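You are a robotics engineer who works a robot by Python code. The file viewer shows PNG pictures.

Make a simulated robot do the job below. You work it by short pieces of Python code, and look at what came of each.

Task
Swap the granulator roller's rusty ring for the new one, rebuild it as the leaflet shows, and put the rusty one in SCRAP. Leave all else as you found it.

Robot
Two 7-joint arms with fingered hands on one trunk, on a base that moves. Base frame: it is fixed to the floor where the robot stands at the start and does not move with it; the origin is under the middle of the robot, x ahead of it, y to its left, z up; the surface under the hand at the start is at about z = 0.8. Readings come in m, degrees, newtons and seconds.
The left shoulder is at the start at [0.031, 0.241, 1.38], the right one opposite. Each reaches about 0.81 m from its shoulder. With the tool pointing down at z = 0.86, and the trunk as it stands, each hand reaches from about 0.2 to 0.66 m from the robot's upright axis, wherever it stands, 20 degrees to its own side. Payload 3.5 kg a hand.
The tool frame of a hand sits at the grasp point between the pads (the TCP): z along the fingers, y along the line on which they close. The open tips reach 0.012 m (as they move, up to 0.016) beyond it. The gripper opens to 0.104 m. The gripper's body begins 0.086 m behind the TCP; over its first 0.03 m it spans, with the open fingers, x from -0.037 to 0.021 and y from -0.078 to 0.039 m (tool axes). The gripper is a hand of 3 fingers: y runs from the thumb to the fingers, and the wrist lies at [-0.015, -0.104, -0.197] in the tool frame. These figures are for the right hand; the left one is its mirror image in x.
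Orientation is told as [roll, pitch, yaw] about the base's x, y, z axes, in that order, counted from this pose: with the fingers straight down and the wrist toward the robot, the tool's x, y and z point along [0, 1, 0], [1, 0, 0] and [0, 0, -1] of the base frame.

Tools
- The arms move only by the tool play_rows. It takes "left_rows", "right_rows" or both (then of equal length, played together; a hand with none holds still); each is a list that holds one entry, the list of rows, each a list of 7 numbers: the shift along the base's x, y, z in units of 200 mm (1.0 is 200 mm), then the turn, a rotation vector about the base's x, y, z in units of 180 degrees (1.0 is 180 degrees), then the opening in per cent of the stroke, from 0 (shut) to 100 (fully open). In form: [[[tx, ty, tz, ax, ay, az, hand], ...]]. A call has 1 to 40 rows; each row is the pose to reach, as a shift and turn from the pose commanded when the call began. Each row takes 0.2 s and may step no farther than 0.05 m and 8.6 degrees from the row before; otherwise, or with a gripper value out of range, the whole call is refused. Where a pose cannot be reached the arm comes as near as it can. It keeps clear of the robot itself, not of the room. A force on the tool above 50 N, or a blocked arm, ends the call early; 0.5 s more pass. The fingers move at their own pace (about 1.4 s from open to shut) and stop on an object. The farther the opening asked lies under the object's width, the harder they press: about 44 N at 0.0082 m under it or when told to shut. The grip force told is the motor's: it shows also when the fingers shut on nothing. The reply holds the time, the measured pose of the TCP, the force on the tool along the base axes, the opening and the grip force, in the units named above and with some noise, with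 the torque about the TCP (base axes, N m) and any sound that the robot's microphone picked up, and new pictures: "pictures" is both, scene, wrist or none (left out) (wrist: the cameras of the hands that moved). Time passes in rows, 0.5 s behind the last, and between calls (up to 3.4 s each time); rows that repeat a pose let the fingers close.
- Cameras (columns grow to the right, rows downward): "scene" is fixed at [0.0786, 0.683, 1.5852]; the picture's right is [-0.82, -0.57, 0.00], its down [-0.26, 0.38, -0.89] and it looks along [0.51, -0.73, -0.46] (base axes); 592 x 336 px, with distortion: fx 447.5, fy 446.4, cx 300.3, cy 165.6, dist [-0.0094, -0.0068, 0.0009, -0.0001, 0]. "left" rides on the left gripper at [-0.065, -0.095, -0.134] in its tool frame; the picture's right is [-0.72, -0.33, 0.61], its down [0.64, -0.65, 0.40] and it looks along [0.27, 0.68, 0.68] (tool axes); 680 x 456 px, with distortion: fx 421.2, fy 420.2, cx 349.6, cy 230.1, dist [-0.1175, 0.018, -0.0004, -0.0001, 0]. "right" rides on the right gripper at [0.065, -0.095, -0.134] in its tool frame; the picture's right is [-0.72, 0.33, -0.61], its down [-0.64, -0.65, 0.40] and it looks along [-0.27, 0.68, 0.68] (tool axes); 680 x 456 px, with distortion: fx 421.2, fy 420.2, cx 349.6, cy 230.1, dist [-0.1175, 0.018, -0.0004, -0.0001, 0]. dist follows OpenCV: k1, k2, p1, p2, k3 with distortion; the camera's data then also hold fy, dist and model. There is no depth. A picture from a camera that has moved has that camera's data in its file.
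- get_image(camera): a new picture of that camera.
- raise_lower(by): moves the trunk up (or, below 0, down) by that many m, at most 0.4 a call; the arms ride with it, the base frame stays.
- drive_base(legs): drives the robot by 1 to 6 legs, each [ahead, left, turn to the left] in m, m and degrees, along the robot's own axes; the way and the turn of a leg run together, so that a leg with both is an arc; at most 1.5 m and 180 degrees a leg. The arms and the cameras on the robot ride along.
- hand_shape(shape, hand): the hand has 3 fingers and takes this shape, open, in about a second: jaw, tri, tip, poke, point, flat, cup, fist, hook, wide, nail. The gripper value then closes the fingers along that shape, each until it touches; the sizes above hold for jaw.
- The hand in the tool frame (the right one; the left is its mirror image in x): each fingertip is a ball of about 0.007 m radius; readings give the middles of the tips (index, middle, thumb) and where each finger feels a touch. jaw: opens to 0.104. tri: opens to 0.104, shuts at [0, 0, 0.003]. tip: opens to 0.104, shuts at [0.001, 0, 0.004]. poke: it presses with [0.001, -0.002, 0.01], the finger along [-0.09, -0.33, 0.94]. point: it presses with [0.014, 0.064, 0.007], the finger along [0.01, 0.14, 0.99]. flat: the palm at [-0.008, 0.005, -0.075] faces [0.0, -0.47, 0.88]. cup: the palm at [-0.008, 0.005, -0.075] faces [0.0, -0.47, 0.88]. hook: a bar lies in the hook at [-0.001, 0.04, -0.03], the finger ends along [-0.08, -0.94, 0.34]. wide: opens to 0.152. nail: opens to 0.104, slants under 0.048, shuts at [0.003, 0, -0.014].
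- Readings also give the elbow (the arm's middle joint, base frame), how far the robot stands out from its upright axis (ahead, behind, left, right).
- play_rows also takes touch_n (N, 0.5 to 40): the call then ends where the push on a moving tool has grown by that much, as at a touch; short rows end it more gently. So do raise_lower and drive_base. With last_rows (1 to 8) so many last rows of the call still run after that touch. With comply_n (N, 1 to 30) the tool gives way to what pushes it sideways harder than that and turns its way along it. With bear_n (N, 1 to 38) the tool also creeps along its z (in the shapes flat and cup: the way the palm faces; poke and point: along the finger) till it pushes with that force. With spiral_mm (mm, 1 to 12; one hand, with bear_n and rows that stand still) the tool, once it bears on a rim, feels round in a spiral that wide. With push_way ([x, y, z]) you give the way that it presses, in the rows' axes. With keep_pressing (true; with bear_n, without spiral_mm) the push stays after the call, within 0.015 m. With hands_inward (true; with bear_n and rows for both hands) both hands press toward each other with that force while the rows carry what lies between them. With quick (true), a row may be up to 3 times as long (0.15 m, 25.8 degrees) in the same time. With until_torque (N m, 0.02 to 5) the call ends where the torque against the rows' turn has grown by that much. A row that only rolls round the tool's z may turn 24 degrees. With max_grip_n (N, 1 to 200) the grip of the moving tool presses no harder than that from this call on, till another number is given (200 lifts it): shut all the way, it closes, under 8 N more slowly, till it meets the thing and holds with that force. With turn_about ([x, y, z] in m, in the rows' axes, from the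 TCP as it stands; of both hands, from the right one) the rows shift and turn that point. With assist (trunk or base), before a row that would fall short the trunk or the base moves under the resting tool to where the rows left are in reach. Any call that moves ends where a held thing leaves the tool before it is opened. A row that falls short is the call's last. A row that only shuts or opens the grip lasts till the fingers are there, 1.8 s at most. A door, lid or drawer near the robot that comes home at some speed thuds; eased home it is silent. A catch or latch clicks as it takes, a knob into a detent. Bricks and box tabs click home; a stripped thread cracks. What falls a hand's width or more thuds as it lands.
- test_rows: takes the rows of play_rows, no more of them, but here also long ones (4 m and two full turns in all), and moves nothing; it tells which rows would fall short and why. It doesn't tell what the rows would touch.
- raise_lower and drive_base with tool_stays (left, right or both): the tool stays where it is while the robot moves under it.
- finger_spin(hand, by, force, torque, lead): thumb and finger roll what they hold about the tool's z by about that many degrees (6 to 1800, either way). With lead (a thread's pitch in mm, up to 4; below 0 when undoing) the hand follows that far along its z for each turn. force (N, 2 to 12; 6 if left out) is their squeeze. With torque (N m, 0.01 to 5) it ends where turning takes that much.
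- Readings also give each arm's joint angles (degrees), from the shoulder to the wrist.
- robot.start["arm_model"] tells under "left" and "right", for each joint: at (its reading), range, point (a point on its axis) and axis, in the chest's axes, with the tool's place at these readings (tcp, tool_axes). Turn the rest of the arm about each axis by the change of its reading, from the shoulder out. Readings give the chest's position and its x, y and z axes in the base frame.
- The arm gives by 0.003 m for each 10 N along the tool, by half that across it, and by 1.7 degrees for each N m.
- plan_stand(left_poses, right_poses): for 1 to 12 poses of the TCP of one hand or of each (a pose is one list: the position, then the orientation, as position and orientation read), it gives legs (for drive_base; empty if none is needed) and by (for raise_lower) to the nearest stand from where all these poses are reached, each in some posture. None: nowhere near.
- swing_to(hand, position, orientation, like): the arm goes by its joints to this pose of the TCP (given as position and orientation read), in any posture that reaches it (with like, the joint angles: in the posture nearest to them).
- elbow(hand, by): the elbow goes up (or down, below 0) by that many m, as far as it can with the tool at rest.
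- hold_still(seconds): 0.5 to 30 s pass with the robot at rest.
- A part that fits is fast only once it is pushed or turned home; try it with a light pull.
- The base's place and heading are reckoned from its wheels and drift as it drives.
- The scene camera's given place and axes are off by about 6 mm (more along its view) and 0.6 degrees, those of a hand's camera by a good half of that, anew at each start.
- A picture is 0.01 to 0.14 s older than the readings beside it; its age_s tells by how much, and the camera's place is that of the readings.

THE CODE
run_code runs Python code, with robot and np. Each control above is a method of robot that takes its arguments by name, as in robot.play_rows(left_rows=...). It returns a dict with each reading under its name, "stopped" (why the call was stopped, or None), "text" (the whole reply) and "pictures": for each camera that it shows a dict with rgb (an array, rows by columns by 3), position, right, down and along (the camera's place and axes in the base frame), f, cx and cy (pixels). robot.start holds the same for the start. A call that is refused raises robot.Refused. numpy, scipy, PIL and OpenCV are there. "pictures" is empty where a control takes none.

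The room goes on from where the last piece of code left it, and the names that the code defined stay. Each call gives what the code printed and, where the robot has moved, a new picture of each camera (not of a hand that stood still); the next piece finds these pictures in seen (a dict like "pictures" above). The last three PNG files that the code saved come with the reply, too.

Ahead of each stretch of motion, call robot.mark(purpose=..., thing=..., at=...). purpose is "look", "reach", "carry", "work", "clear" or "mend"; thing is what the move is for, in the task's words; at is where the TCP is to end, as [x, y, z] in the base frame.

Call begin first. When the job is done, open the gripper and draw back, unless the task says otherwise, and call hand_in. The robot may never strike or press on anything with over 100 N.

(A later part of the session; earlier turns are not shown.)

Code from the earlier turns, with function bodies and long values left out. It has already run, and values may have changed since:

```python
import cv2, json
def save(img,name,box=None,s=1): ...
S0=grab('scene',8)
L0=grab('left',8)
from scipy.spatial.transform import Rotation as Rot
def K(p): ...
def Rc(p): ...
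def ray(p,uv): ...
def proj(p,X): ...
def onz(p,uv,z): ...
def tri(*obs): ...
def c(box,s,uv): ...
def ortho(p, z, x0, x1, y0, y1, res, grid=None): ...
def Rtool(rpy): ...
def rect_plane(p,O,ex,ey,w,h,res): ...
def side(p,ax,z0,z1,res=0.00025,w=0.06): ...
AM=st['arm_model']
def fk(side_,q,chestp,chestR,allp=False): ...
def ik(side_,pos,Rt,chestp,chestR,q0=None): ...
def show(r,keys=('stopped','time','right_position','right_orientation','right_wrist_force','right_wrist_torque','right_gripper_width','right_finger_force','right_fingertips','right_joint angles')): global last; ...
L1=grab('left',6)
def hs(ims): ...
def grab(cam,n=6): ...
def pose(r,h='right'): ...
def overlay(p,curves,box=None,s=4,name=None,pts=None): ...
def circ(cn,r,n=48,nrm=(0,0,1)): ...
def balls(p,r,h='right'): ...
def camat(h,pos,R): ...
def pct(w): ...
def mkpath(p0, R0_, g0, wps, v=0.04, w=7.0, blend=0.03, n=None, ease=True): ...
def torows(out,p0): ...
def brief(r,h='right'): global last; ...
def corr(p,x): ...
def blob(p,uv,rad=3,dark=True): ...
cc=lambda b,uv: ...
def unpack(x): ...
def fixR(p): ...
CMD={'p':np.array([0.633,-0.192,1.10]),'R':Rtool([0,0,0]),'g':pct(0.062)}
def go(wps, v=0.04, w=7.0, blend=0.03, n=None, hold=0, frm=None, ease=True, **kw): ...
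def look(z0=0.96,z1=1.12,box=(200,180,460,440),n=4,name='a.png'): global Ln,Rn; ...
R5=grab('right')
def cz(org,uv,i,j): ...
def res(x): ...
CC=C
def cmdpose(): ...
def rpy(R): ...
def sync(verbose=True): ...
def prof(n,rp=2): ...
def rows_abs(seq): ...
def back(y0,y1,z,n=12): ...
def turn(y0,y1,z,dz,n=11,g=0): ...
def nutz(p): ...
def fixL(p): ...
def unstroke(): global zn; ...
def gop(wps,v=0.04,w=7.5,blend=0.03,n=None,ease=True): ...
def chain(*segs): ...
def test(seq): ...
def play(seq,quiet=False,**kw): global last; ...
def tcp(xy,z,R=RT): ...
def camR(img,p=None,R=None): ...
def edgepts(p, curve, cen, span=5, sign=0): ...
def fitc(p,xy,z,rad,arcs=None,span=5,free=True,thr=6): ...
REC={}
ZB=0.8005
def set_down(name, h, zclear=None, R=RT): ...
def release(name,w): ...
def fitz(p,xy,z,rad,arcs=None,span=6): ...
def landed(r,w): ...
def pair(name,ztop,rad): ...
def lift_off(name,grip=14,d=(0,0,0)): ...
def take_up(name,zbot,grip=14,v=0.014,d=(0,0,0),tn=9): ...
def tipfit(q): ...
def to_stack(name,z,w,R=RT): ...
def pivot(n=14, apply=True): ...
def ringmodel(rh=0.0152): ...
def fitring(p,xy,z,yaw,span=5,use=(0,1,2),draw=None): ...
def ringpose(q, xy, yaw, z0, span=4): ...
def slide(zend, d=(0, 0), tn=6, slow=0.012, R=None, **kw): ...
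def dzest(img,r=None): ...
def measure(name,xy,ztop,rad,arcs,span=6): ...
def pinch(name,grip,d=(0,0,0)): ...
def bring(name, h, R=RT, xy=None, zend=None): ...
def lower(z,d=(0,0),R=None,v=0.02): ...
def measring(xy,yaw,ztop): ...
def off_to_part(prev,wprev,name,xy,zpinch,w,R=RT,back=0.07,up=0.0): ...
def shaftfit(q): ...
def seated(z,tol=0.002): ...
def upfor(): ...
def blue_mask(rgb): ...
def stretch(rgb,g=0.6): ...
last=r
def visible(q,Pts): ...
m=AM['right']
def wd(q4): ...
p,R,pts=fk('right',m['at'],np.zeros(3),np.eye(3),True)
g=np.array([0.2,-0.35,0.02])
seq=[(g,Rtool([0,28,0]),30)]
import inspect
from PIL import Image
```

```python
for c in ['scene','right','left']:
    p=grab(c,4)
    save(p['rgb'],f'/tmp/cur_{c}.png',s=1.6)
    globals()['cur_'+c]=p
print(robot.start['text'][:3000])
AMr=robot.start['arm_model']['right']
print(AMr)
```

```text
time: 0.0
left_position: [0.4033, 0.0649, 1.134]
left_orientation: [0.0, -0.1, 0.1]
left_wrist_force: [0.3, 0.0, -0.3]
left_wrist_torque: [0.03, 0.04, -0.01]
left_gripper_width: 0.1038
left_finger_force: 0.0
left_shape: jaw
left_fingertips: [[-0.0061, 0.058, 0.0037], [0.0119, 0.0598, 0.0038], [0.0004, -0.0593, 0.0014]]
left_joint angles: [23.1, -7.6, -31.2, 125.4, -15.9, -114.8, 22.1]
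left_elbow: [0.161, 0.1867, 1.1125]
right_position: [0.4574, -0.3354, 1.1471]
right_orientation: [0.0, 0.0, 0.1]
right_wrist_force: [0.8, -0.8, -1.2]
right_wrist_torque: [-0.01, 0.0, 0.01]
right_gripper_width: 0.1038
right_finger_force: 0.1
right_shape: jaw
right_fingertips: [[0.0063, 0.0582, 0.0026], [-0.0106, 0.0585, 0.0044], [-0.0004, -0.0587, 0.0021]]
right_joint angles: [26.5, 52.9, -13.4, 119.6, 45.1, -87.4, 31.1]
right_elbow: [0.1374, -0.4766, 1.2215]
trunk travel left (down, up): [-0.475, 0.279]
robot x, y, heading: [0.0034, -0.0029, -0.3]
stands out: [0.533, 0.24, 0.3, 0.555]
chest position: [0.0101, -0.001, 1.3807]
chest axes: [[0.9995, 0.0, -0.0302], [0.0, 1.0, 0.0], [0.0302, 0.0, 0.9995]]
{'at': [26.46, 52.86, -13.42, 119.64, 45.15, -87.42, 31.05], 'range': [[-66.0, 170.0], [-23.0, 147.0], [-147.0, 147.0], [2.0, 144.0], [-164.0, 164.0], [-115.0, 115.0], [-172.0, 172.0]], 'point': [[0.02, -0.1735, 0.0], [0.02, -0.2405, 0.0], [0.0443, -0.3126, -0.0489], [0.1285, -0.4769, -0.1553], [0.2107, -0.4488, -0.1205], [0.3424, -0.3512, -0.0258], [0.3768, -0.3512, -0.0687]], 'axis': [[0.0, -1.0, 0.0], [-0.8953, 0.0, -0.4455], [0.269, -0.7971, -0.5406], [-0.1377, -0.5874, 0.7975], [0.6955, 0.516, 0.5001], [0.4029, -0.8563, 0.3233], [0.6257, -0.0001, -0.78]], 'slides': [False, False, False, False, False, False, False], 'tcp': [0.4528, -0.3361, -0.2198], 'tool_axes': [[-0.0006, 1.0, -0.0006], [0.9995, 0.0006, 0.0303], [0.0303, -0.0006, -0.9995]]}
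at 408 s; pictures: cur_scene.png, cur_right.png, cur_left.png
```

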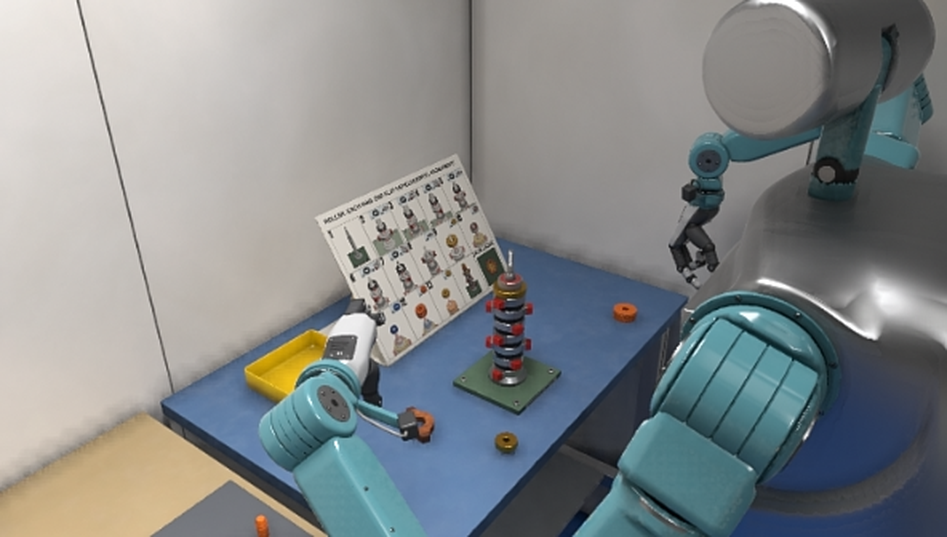

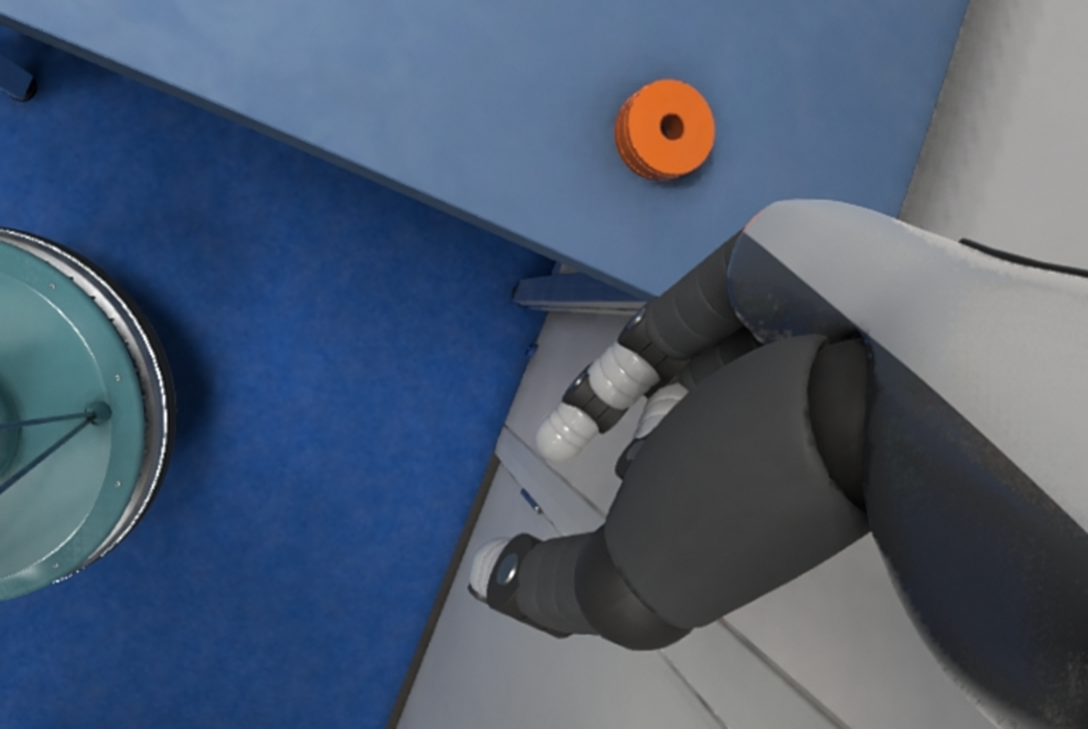

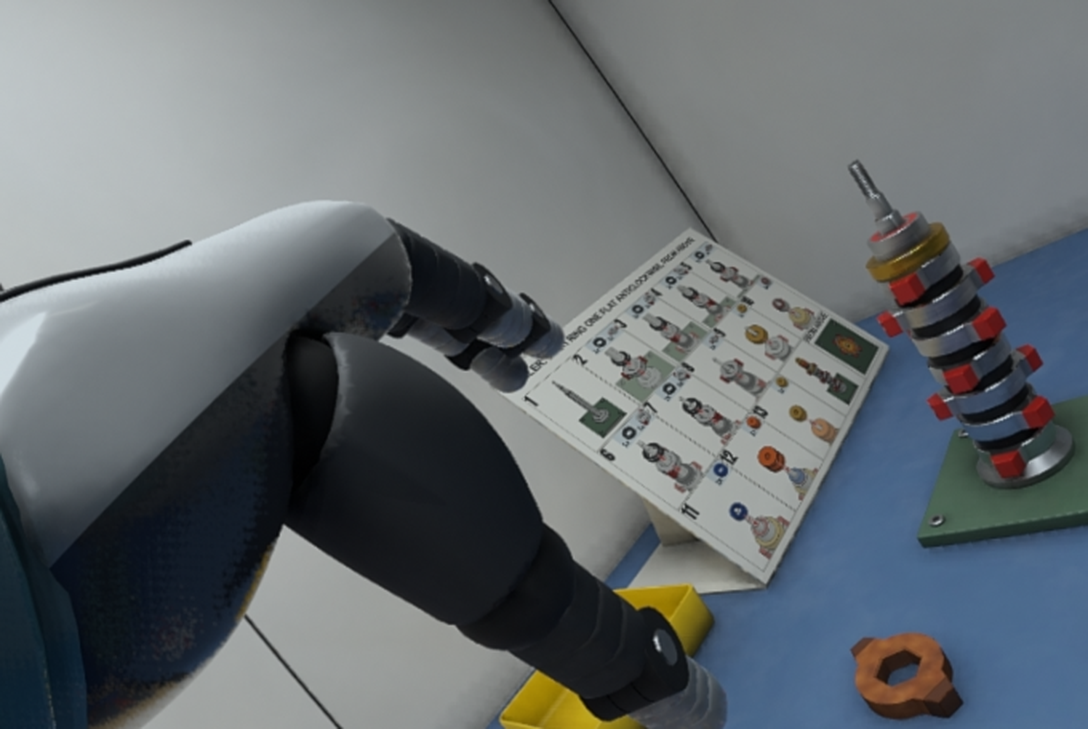

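```python
import os,glob,time
fs=sorted(glob.glob('/tmp/*.png'),key=os.path.getmtime)
print([os.path.basename(f) for f in fs])
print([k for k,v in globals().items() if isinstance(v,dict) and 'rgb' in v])
print(last['text'])
p=grab('right',16);cur_right=p
uv=proj(p,[0.435,-0.688,0.015])[0];print(uv)
u,v=map(int,uv)
save(p['rgb'],'/tmp/z1.png',box=(u-30,v-30,u+30,v+30),s=14)
```

```text
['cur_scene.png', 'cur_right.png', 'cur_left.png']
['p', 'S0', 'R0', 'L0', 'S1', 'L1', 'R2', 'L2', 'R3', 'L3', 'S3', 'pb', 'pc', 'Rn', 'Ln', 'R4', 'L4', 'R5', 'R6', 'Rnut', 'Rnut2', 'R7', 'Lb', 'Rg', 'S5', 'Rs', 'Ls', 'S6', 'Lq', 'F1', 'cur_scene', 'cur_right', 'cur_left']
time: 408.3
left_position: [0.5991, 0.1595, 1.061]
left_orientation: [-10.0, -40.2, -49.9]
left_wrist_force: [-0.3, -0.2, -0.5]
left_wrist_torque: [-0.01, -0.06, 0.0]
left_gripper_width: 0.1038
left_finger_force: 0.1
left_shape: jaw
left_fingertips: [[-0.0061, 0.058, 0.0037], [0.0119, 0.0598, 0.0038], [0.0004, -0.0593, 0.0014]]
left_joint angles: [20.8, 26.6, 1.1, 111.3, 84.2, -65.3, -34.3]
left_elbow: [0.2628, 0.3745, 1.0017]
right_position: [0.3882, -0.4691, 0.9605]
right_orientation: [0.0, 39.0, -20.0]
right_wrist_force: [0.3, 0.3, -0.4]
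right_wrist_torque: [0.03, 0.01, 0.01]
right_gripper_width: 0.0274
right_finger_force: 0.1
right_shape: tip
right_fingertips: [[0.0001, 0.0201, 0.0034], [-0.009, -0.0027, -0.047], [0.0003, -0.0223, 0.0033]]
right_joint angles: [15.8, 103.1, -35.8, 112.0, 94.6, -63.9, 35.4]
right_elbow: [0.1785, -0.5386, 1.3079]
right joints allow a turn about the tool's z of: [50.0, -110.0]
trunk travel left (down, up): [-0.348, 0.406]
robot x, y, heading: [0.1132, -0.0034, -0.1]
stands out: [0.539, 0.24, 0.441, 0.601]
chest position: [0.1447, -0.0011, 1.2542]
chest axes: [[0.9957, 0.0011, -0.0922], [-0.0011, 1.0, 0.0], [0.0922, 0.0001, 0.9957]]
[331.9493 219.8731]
at 408 s; pictures: z1.png
```

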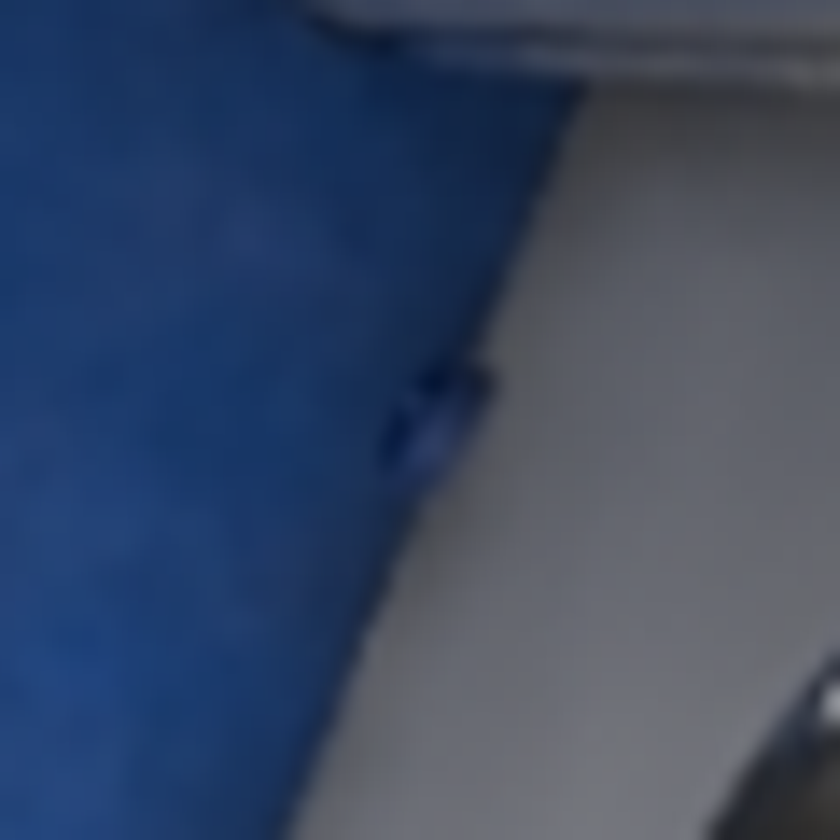

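```python
save(S0['rgb'],'/tmp/a1.png',s=2)
save(L0['rgb'],'/tmp/a2.png',s=1.6)
save(L1['rgb'],'/tmp/a3.png',s=1.6)
```

```text
at 408 s; pictures: a1.png, a2.png, a3.png
```

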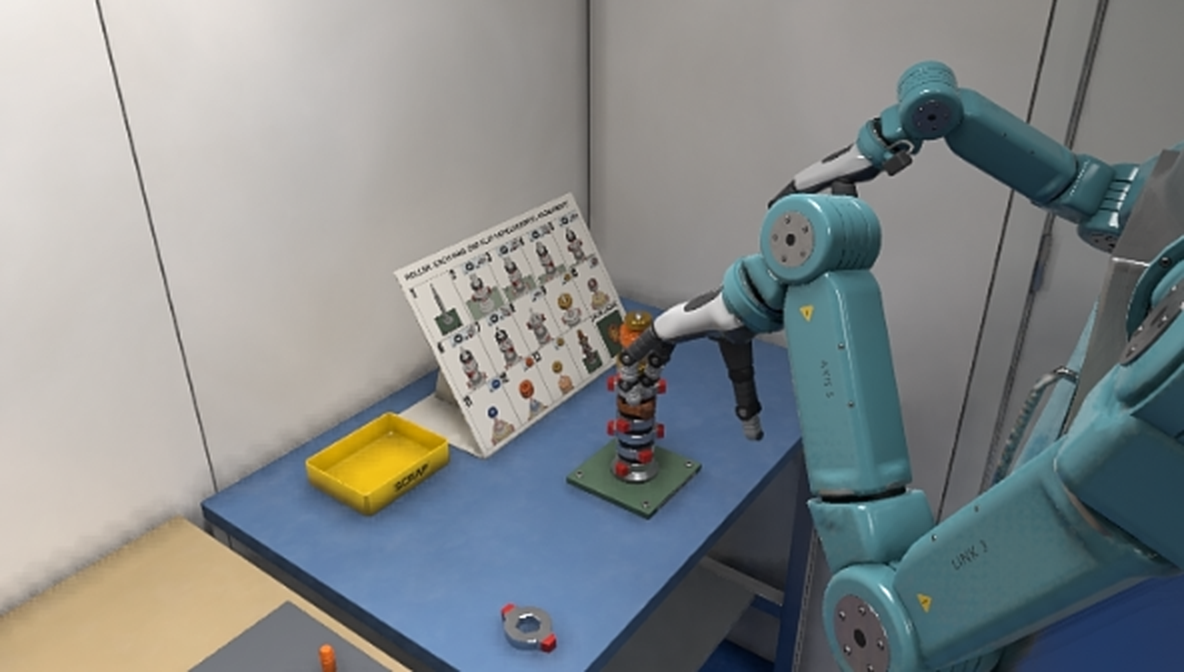

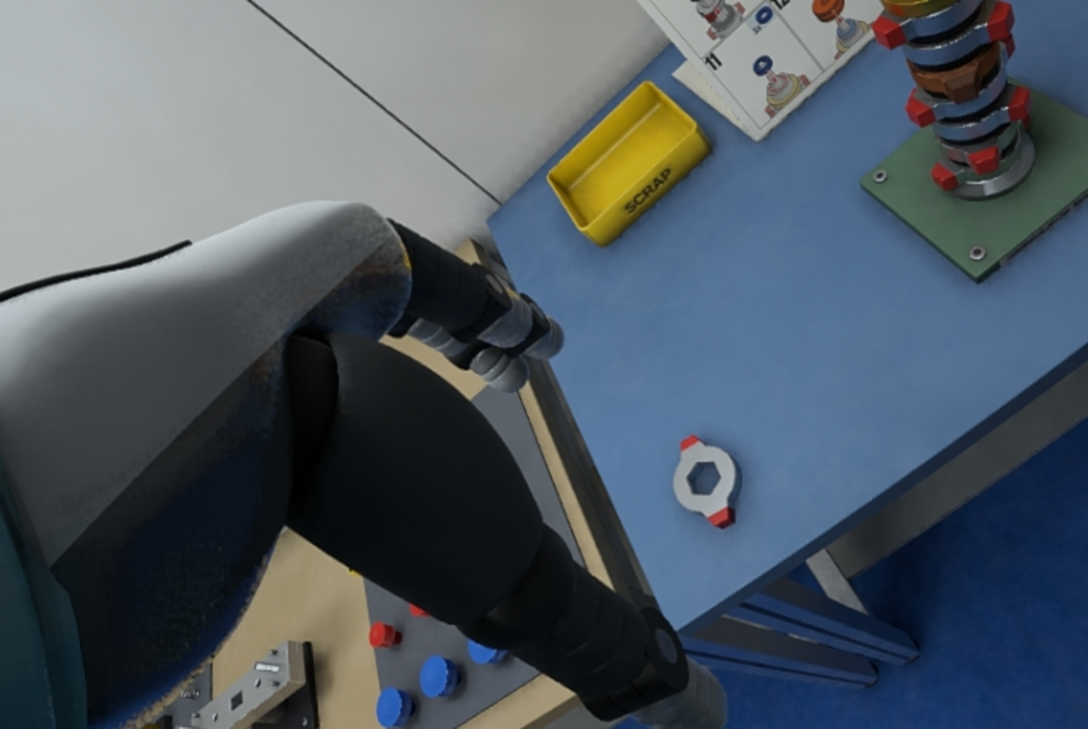

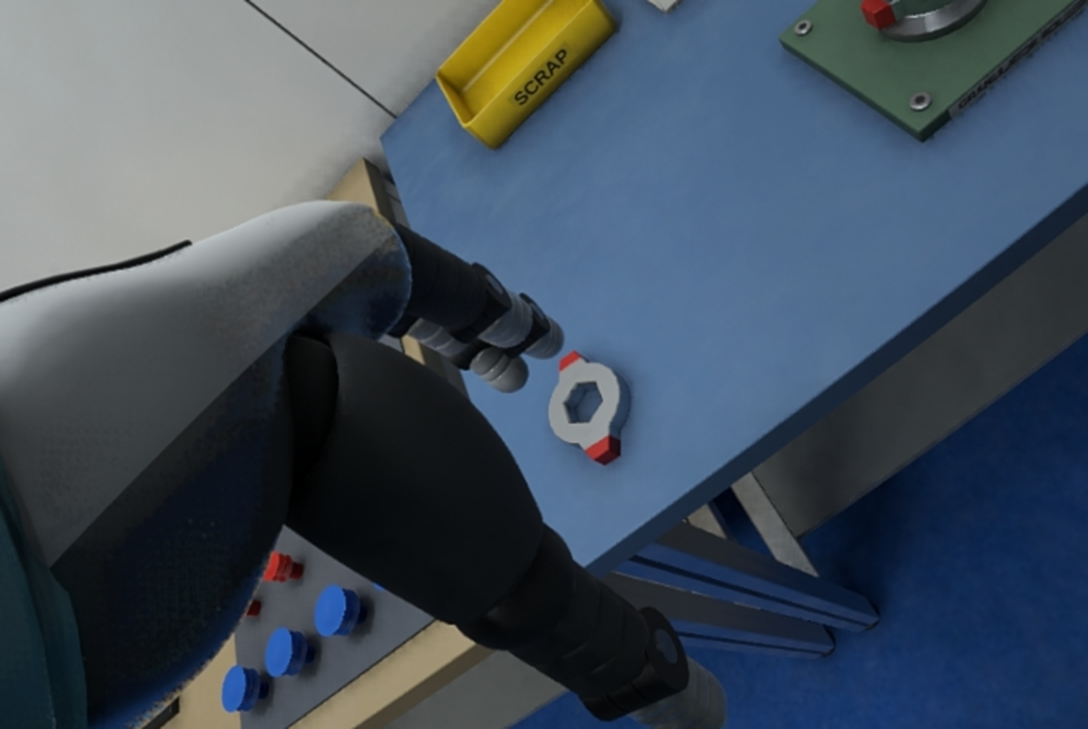

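```python
print(CC)
save(L0['rgb'],'/tmp/a1.png',box=(330,40,460,165),s=8)
save(S0['rgb'],'/tmp/a2.png',box=(145,195,235,265),s=11)
save(L1['rgb'],'/tmp/a3.png',box=(262,0,400,105),s=8)
```

```text
{'right': array([-0.0003,  0.0011,  0.0002, -0.0035,  0.0001,  0.0022]), 'left': array([-0.001 ,  0.0018, -0.0012, -0.0049, -0.0049, -0.0036]), 'scene': array([ 0.0007, -0.0003,  0.0004, -0.007 ,  0.0001, -0.0046])}
at 408 s; pictures: a1.png, a2.png, a3.png
```

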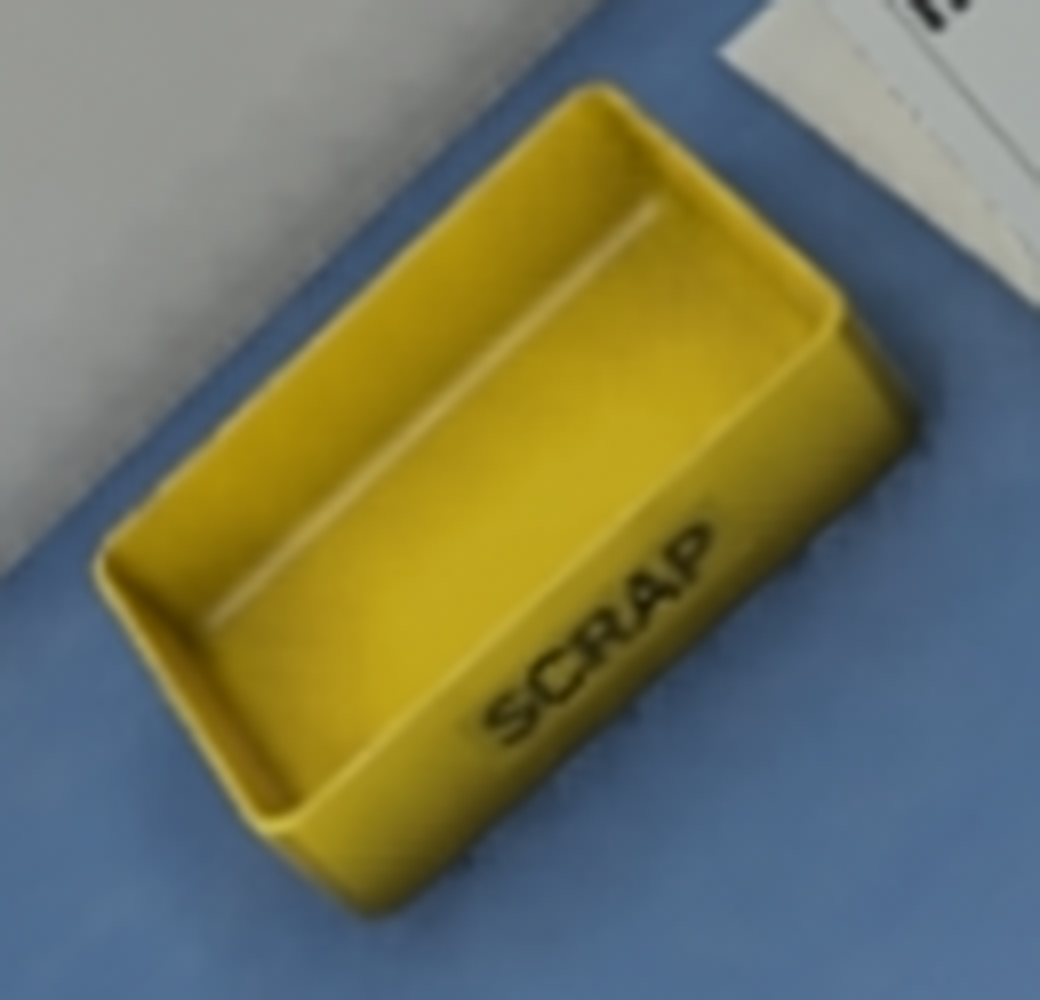

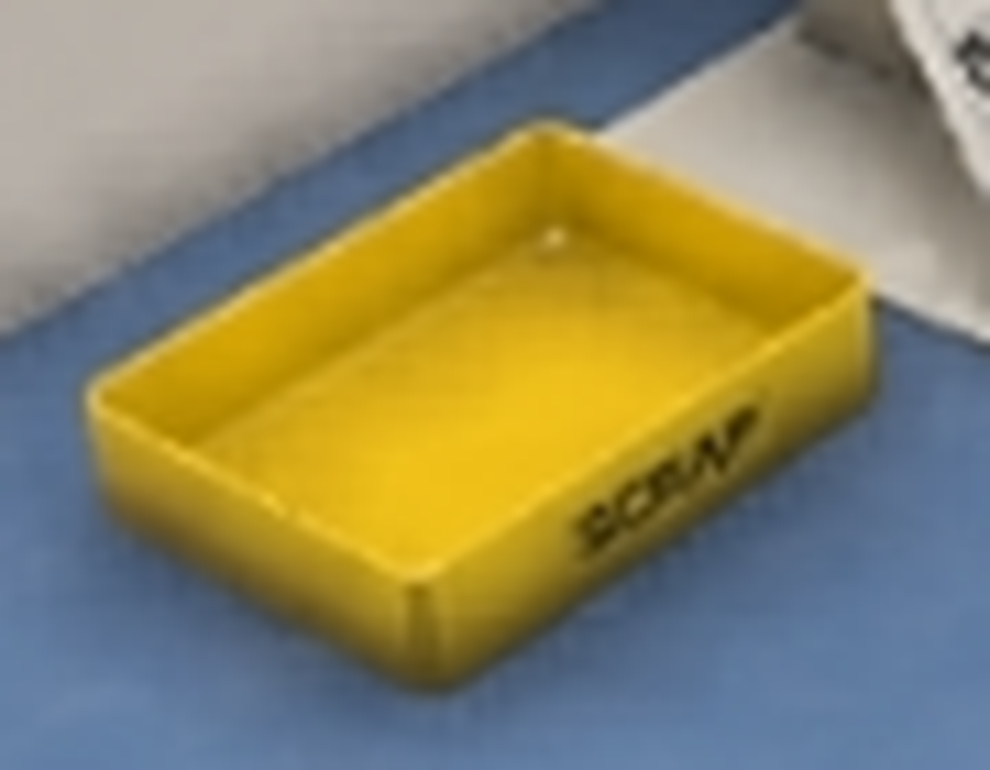

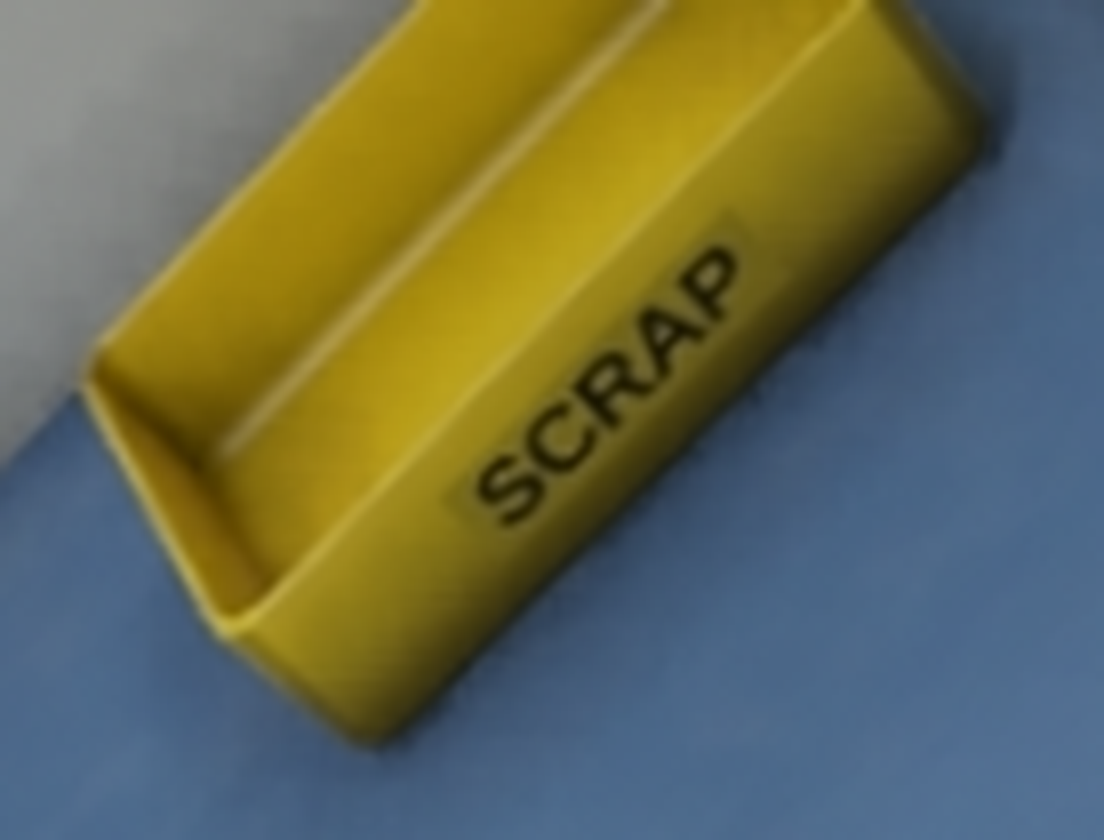

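```python
Lc=corr(L0,CC['left']);Sc=corr(S0,CC['scene'])
f1=lambda u,v:(330+u/8-0.5,40+v/8-0.5);f2=lambda u,v:(145+u/11-0.5,195+v/11-0.5)
pts={'FR':((597,85),(545,122)),'FL':((97,565),(88,402)),'NL':((270,832),(420,583)),'NR':((843,305),(872,278)),'bNL':((370,915),(435,690)),'bNR':((918,420),(878,390))}
for k,(a,b) in pts.items():
    X,e=tri((Lc,f1(*a)),(Sc,f2(*b)));z=ZB if k[0]=='b' else 0.843
    print(k,np.round(X,4),e,np.round(onz(Lc,f1(*a),z),4),np.round(onz(Sc,f2(*b),z),4))
```

```text
FR [ 0.9961 -0.0745  0.8377] [array([-0.3, -0.6]), array([0.1, 0.4])] [ 0.9855 -0.0732  0.843 ] [ 0.9913 -0.0704  0.843 ]
FL [0.9956 0.0823 0.8377] [array([-0.1, -0.1]), array([0. , 0.1])] [0.9867 0.0813 0.843 ] [0.9894 0.0864 0.843 ]
NL [0.872  0.0836 0.8383] [array([0.3, 0.4]), array([-0.1, -0.3])] [0.867  0.0827 0.843 ] [0.8658 0.088  0.843 ]
NR [ 0.8711 -0.0723  0.8384] [array([0.1, 0.1]), array([-0. , -0.1])] [ 0.8654 -0.0716  0.843 ] [ 0.8659 -0.0674  0.843 ]
bNL [0.8737 0.0824 0.803 ] [array([0., 0.]), array([-0., -0.])] [0.8768 0.0829 0.8005] [0.8761 0.0805 0.8005]
bNR [ 0.871  -0.0705  0.8034] [array([0.1, 0.2]), array([-0. , -0.1])] [ 0.875  -0.071   0.8005] [ 0.8734 -0.073   0.8005]
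at 408 s; pictures: none, as the robot has not moved
```

```python
print(robot.plan_stand(right_poses=[[0.872,0.005,0.818,0,0,0],[0.872,0.005,0.88,0,0,0]])['text'])
for z in (0.20,0.18,0.16,0.145):
    for pit in (0,15,28):
        print(z,pit,robot.plan_stand(right_poses=[[0.41,-0.655,z,0,pit,0]])['text'][:200])
def chest_at(bx,by,hd,z,bow=None,dx=None):
    bow=np.interp(z,[0.9,1.254,1.381],[15,5.3,1.7]) if bow is None else bow
    dx=np.interp(z,[0.9,1.254,1.381],[0.10,0.0315,0.0067]) if dx is None else dx
    Rz=Rot.from_euler('z',hd,degrees=True).as_matrix()
    return np.array([bx,by,0])+Rz@np.array([dx,0,z]),Rz@Rot.from_euler('y',bow,degrees=True).as_matrix()
for (bx,by,z) in [(0.22,0.2,1.254),(0.22,0.2,1.17),(0.21,0.15,1.17),(0.2,0.2,1.15)]:
    cp,cR=chest_at(bx,by,0,z)
    for P,rpy in [((0.872,0.005,0.818),(0,0,0)),((0.70,0.11,0.885),(90,0,-20)),((0.76,0.09,0.945),(0,0,-20))]:
        q,e,el=ik('right',np.array(P),Rtool(rpy),cp,cR)
        print(bx,by,z,P,rpy,np.round(q),round(e,1),np.round(el,3))
```

```text
legs: [[0.15, 0.0, 0.0]]
by: -0.2
0.2 0 legs: [[0.0, -0.375, 0.0]]
by: -0.3
0.2 15 legs: [[0.075, -0.375, 0.0]]
by: -0.3
0.2 28 legs: [[0.075, -0.375, 0.0]]
by: -0.3
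0.18 0 legs: None
by: None
0.18 15 legs: [[0.075, -0.375, 0.0]]
by: -0.3
0.18 28 legs: [[0.075, -0.375, 0.0]]
by: -0.3
0.16 0 legs: None
by: None
0.16 15 legs: None
by: None
0.16 28 legs: None
by: None
0.145 0 legs: None
by: None
0.145 15 legs: None
by: None
0.145 28 legs: None
by: None
0.22 0.2 1.254 (0.872, 0.005, 0.818) (0, 0, 0) [ 53.  14. -45.  50.  23. -50.  28.] 0.0 [ 0.506 -0.094  1.067]
0.22 0.2 1.254 (0.7, 0.11, 0.885) (90, 0, -20) [ 17.  35. -53.  86.  54.  24.  70.] 0.0 [ 0.339 -0.193  0.999]
0.22 0.2 1.254 (0.76, 0.09, 0.945) (0, 0, -20) [ 69.  24. -77.  97.  30. -93.  86.] 0.0 [ 0.531 -0.139  1.131]
0.22 0.2 1.17 (0.872, 0.005, 0.818) (0, 0, 0) [ 67.  28. -66.  72.  37. -61.  45.] 0.0 [ 0.532 -0.16   1.034]
0.22 0.2 1.17 (0.7, 0.11, 0.885) (90, 0, -20) [  0.  23. -20. 108.  92.  -8.  18.] 0.0 [ 0.278 -0.151  0.886]
0.22 0.2 1.17 (0.76, 0.09, 0.945) (0, 0, -20) [ 89.  27. -84. 105.  46. -97.  93.] 0.0 [ 0.566 -0.153  1.127]
0.21 0.15 1.17 (0.872, 0.005, 0.818) (0, 0, 0) [ 70.  21. -70.  65.  36. -61.  48.] 0.0 [ 0.54  -0.172  1.04 ]
0.21 0.15 1.17 (0.7, 0.11, 0.885) (90, 0, -20) [  5.  19. -28. 106.  41.  -5.  65.] 0.0 [ 0.291 -0.177  0.877]
0.21 0.15 1.17 (0.76, 0.09, 0.945) (0, 0, -20) [101.  17. -99.  96.  56. -89. 102.] 0.0 [ 0.574 -0.153  1.179]
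0.2 0.2 1.15 (0.872, 0.005, 0.818) (0, 0, 0) [ 71.  27. -66.  68.  40. -61.  42.] 0.0 [ 0.527 -0.152  1.028]
0.2 0.2 1.15 (0.7, 0.11, 0.885) (90, 0, -20) [  6.  27. -24. 110.  59.  -6.  55.] 0.0 [ 0.285 -0.167  0.872]
0.2 0.2 1.15 (0.76, 0.09, 0.945) (0, 0, -20) [ 92.  26. -84. 101.  48. -96.  91.] 0.0 [ 0.554 -0.148  1.121]
at 408 s; pictures: scene
```

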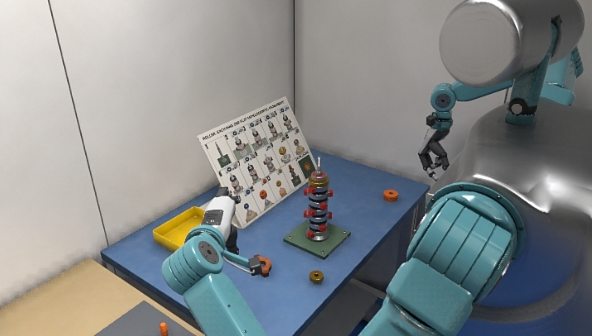

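```python
seq=gop([((0.41,-0.40,1.07),Rtool([0,10,-10]),None),((0.52,-0.20,1.13),Rtool([0,-22,0]),45)],v=0.04,w=7.5,blend=0.06)
test(seq)
robot.mark(purpose='mend',thing='blue ring',at=[0.625,0.02,1.13])
r=play(seq)
r=robot.hand_shape(shape='jaw',hand='right');brief(r);CMD['g']=100
```

```text
12 right hand would fall short: row 6, 7, 8, 9, 10, 11, 12 (row 6: joint 4 at its end (1 is at the shoulder); short by 0.024 m and 4.0 degrees; the last pose is in reach with the trunk moved by 0.15 m; with assist the robot looks for a place from which the rows are in reach)
time: 410.0 | right_position: [0.4194, -0.3854, 1.067] | right_orientation: [0.4, 9.0, -9.7] | right_wrist_force: [0.4, 0.8, 0.2] | right_wrist_torque: [-0.04, -0.01, 0.02] | right_gripper_width: 0.0316 | right_finger_force: 0.2 | right_fingertips: [[0.0005, 0.0237, 0.0041], [-0.009, -0.0027, -0.047], [0.0007, -0.0238, 0.0024]] | right_joint angles: [32.4, 122.5, -37.1, 144.0, 77.1, -45.5, 58.9] | right_elbow: [0.1201, -0.5037, 1.3906] | right hand out of reach, approached as far as the arm can: row 6 (row 6: joint 4 at its end (1 is at the shoulder); short by 0.026 m and 5.0 degrees) | right joints allow a turn about the tool's z of: [0.0, -140.0]
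   err [-100.6 -185.4  -63. ]
time: 410.9 | right_position: [0.4195, -0.3854, 1.0666] | right_orientation: [0.5, 9.1, -9.7] | right_wrist_force: [0.0, -0.1, 0.3] | right_wrist_torque: [0.0, 0.01, 0.01] | right_gripper_width: 0.1017 | right_finger_force: 0.0 | right_fingertips: [[0.0048, 0.0577, 0.0033], [-0.0112, 0.0534, 0.0045], [0.0003, -0.058, 0.0018]] | right_joint angles: [32.3, 122.5, -37.1, 143.9, 77.2, -45.5, 58.8] | right_elbow: [0.1201, -0.5037, 1.3906]
at 411 s; pictures: scene, right
```

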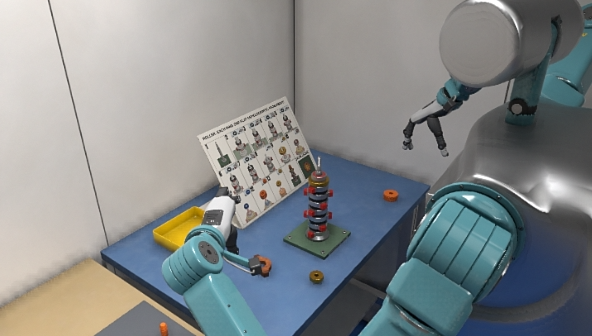

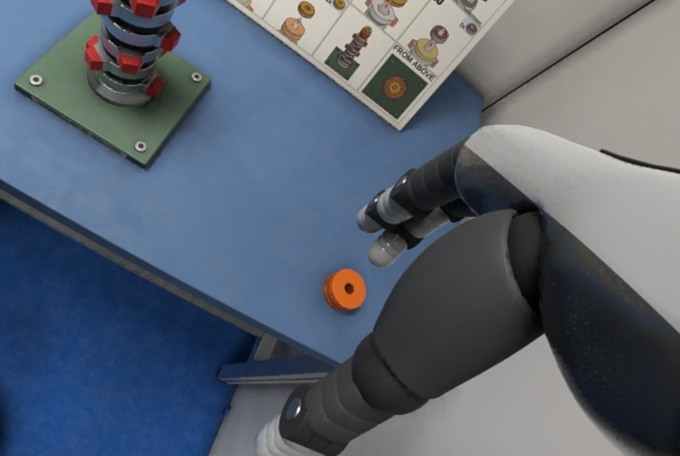

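```python
CMD['p'],CMD['R']=pose(last)
def ok(seq,hand='right',rows=None):
    t=robot.test_rows(**{hand+'_rows':[rows_abs(seq) if rows is None else rows]})['text'].split('\n')[0]
    good=t.startswith('every row')
    if not good: print('TEST:',len(seq),t)
    return good
def go(seq,**kw):
    if not ok(seq): raise RuntimeError('not played')
    return play(seq,**kw)
t=robot.test_rows(right_rows=[[[0.1,0,0,0,0,0,100]]]);print(t['text'])
seq=gop([((0.53,-0.36,1.13),Rtool([0,-8,-5]),None),((0.58,-0.22,1.14),Rtool([0,-22,0]),40)],v=0.04,w=7.5,blend=0.06)
print(ok(seq))
```

```text
every row is in reach
right fingertips at the last pose, as now bent (base frame): [[0.497, -0.39, 1.055], [0.49, -0.405, 1.053], [0.383, -0.375, 1.074]]
True
at 411 s; pictures: scene
```

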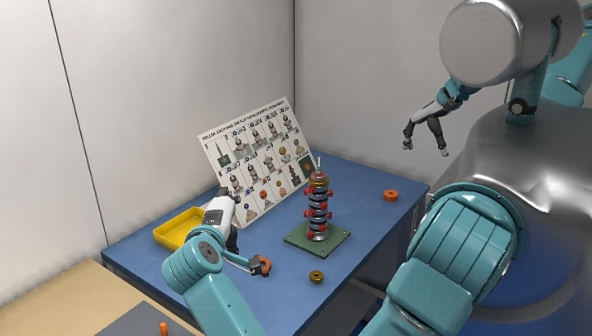

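```python
robot.mark(purpose='mend',thing='blue ring',at=[0.685,0.0,1.14])
r=go(seq)
r=robot.drive_base(legs=[[0.10,0.22,0]]);brief(r,'left')
```

```text
time: 413.2 | right_position: [0.5816, -0.2213, 1.1413] | right_orientation: [0.5, -22.0, -0.3] | right_wrist_force: [0.2, 0.2, 0.0] | right_wrist_torque: [-0.02, -0.02, -0.03] | right_gripper_width: 0.0481 | right_finger_force: 6.3 | right_fingertips: [[0.0062, 0.0302, 0.0039], [-0.0115, 0.0302, 0.0045], [0.0002, -0.0315, 0.0029]] | right_joint angles: [-29.2, 130.2, 34.6, 141.1, 37.7, -59.8, 108.0] | right_elbow: [0.3028, -0.4596, 1.4124] | right joints allow a turn about the tool's z of: [90.0, -210.0]
   err [ 1.6 -1.3  1.3]
time: 415.4 | left_position: [0.6969, 0.3792, 1.0599] | left_orientation: [-10.1, -40.2, -49.7] | left_wrist_force: [-0.2, 0.0, -0.1] | left_wrist_torque: [0.01, 0.02, -0.01] | left_gripper_width: 0.1038 | left_finger_force: 0.0 | left_shape: jaw | left_fingertips: [[-0.0061, 0.058, 0.0037], [0.0119, 0.0598, 0.0038], [0.0004, -0.0593, 0.0014]] | left_joint angles: [20.7, 26.6, 1.1, 111.2, 84.2, -65.3, -34.4] | left_elbow: [0.3605, 0.5931, 1.0003] | right_position: [0.6813, -0.0008, 1.1399] | right_orientation: [-0.2, -22.0, 0.1] | right_wrist_force: [0.4, 0.1, -0.5] | right_wrist_torque: [-0.01, 0.02, 0.01] | right_gripper_width: 0.0405 | right_finger_force: 0.0 | right_fingertips: [[0.0062, 0.0277, 0.0042], [-0.0111, 0.0275, 0.0041], [-0.0004, -0.0285, 0.0028]] | right_joint angles: [-29.0, 130.4, 34.6, 141.2, 37.9, -60.0, 107.7] | right_elbow: [0.4003, -0.2444, 1.4104]
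at 415 s; pictures: scene, right, left
```

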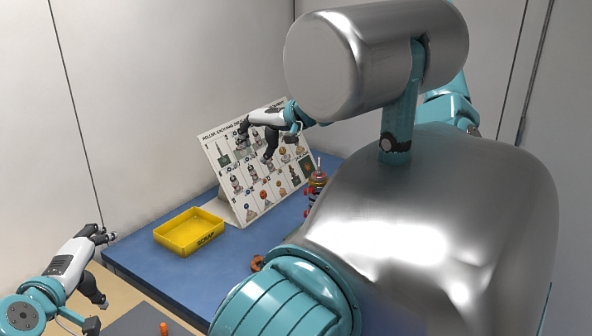

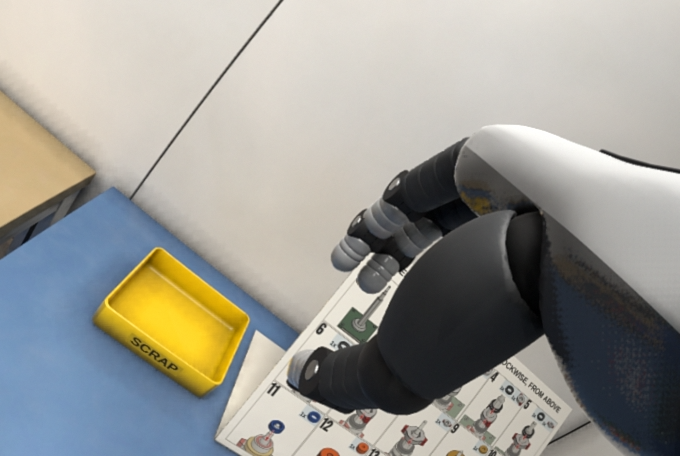

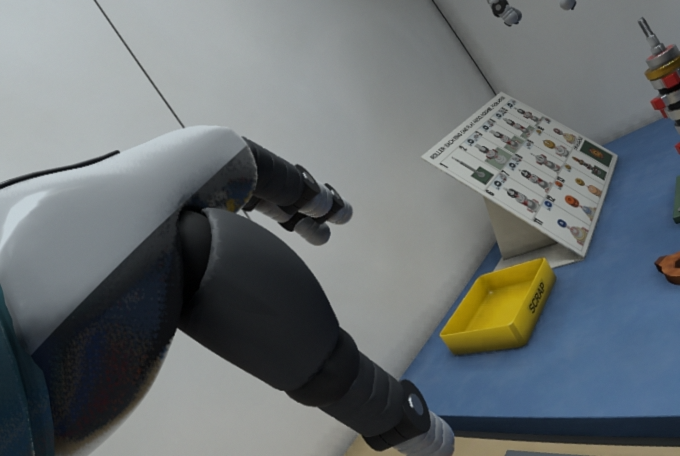

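```python
CMD['p'],CMD['R']=pose(last)
Rn=corr(grab('right',10),CC['right']);Ln=corr(grab('left',10),CC['left'])
TL,TW,TH=0.160,0.128,0.038
def tray_edges(P,R):
    # tray frame: origin at the middle of its underside, x across (128), y along (160), z to the rim
    c=np.array([[sx*TW/2,sy*TL/2,z] for z in (0,TH) for sx,sy in ((-1,-1),(1,-1),(1,1),(-1,1))])
    c=P+c@R.T
    return c,[(0,1),(1,2),(2,3),(3,0),(4,5),(5,6),(6,7),(7,4),(0,4),(1,5),(2,6),(3,7)]
def draw(q,name,segs,box=None,s=4,cols=None):
    im=Image.fromarray(q['rgb'])
    if box is None:
        uv=np.vstack([proj(q,np.array(sg)) for sg in segs]);lo=np.maximum(uv.min(0)-20,0);hi=np.minimum(uv.max(0)+20,[im.width,im.height]);box=(int(lo[0]),int(lo[1]),int(hi[0]),int(hi[1]))
        s=min(12,900/max(box[2]-box[0],box[3]-box[1]))
    im=im.crop(box);im=im.resize((int(im.width*s),int(im.height*s)),Image.LANCZOS);a=np.array(im)
    for i,sg in enumerate(segs):
        sg=np.array(sg)
        if len(sg)==2: sg=np.linspace(sg[0],sg[1],10)
        uv=(proj(q,sg)+0.5-box[:2])*s
        cv2.polylines(a,[np.round(uv*16).astype(np.int32)],False,(255,0,255) if cols is None else cols[i],1,cv2.LINE_AA,4)
    Image.fromarray(a).save(name);return box,s
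def tsegs(P,R):
    c,E=tray_edges(np.array(P),R);return [c[list(e)] for e in E]
TRAY0=np.array([0.9337,0.005,ZB])
print(draw(Rn,'/tmp/a1.png',tsegs(TRAY0,np.eye(3))),draw(Ln,'/tmp/a2.png',tsegs(TRAY0,np.eye(3))))
print(last['text'][-400:])
```

```text
((71, 225, 272, 420), 4.477611940298507) ((416, 238, 575, 378), 5.660377358490566)
41], [-0.0004, -0.0285, 0.0028]]
right_joint angles: [-29.0, 130.4, 34.6, 141.2, 37.9, -60.0, 107.7]
right_elbow: [0.4003, -0.2444, 1.4104]
trunk travel left (down, up): [-0.349, 0.405]
robot x, y, heading: [0.2062, 0.2161, 0.3]
stands out: [0.539, 0.24, 0.441, 0.532]
chest position: [0.2442, 0.2184, 1.2548]
chest axes: [[0.9958, 0.0024, -0.0916], [-0.0025, 1.0, -0.0007], [0.0916, 0.0009, 0.9958]]
at 415 s; pictures: a1.png, a2.png
```

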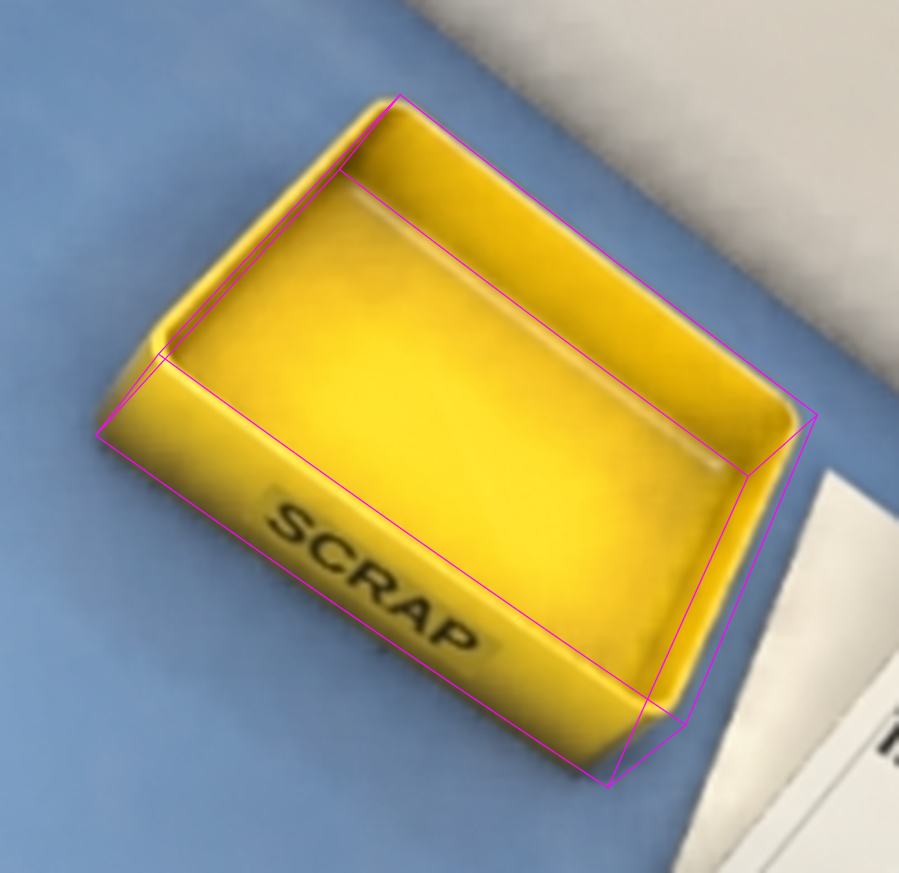

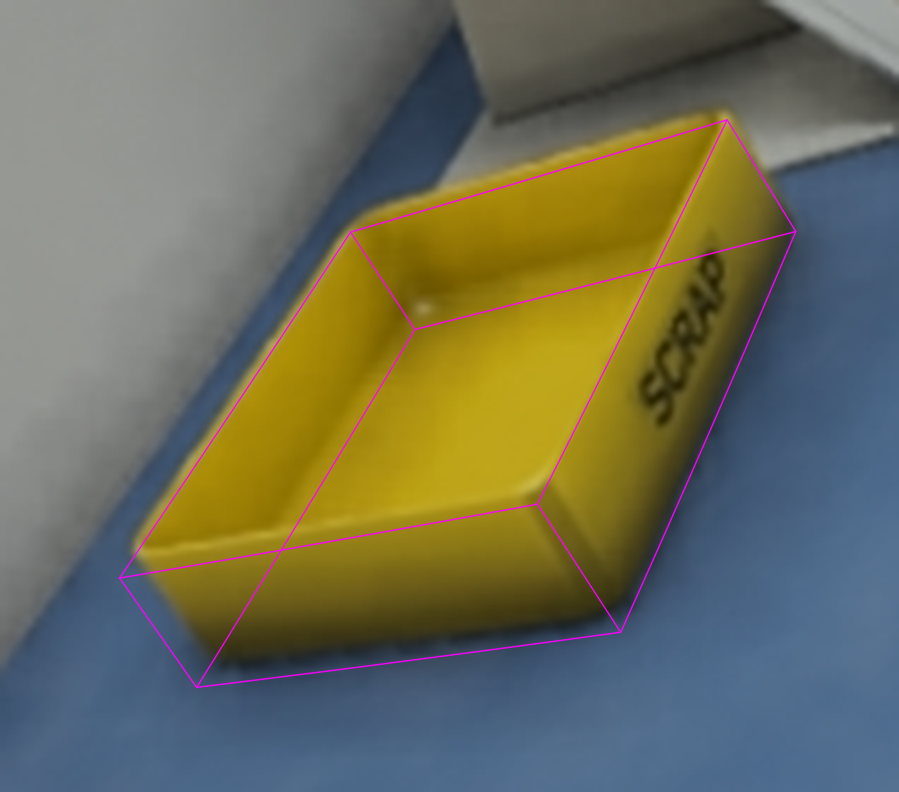

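```python
R00=Rtool([0,0,0])
seq=chain(([((0.83,0.005,0.97),Rtool([0,-8,0]),32),((0.873,0.006,0.885),R00,32),((0.873,0.006,0.86),R00,32)],dict(v=0.04,w=7.5,blend=0.04)))
robot.mark(purpose='mend',thing='SCRAP tray, as a scoop for the blue ring',at=[0.873,0.006,0.822])
r=go(seq)
Rn=corr(grab('right',8),CC['right']);Ln=corr(grab('left',8),CC['left'])
print(draw(Rn,'/tmp/a1.png',tsegs(TRAY0,np.eye(3))),draw(Ln,'/tmp/a2.png',tsegs(TRAY0,np.eye(3))))
```

```text
TEST: 11 right hand would fall short: row 7, 8, 9, 10, 11 (row 7: joint 1, 2 at its end (1 is at the shoulder); short by 0.014 m and 1.0 degrees; another posture of the arm reaches the last pose; with assist the robot looks for a place from which the rows are in reach)
Traceback (most recent call last):
  File "code100", line 4, in <module>
    r=go(seq)
  File "code97", line 8, in go
    if not ok(seq): raise RuntimeError('not played')
                    ^^^^^^^^^^^^^^^^^^^^^^^^^^^^^^^^
RuntimeError: not played
at 415 s; pictures: scene
```

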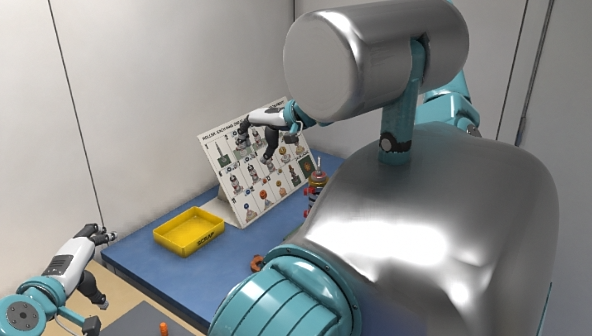

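```python
robot.mark(purpose='mend',thing='SCRAP tray, as a scoop for the blue ring',at=[0.873,0.006,0.822])
r=robot.elbow(hand='right',by=-0.17);brief(r)
print(ok(seq))
```

```text
time: 416.8 | right_position: [0.6812, -0.0022, 1.1407] | right_orientation: [-0.2, -22.0, 0.0] | right_wrist_force: [0.8, 0.0, -0.5] | right_wrist_torque: [-0.02, -0.02, 0.0] | right_gripper_width: 0.0405 | right_finger_force: 0.0 | right_fingertips: [[0.0062, 0.0277, 0.0042], [-0.0111, 0.0275, 0.0041], [-0.0004, -0.0285, 0.0028]] | right_joint angles: [-63.6, 116.4, 74.7, 141.2, 39.6, -75.7, 86.9] | right_elbow: [0.4131, -0.2796, 1.3028] | right hand out of reach, approached as far as the arm can: row 1
TEST: 11 right hand would fall short: row 7, 8, 9, 10, 11 (row 7: joint 1, 2 at its end (1 is at the shoulder); short by 0.014 m and 1.0 degrees; another posture of the arm reaches the last pose; with assist the robot looks for a place from which the rows are in reach)
False
at 417 s; pictures: scene
```

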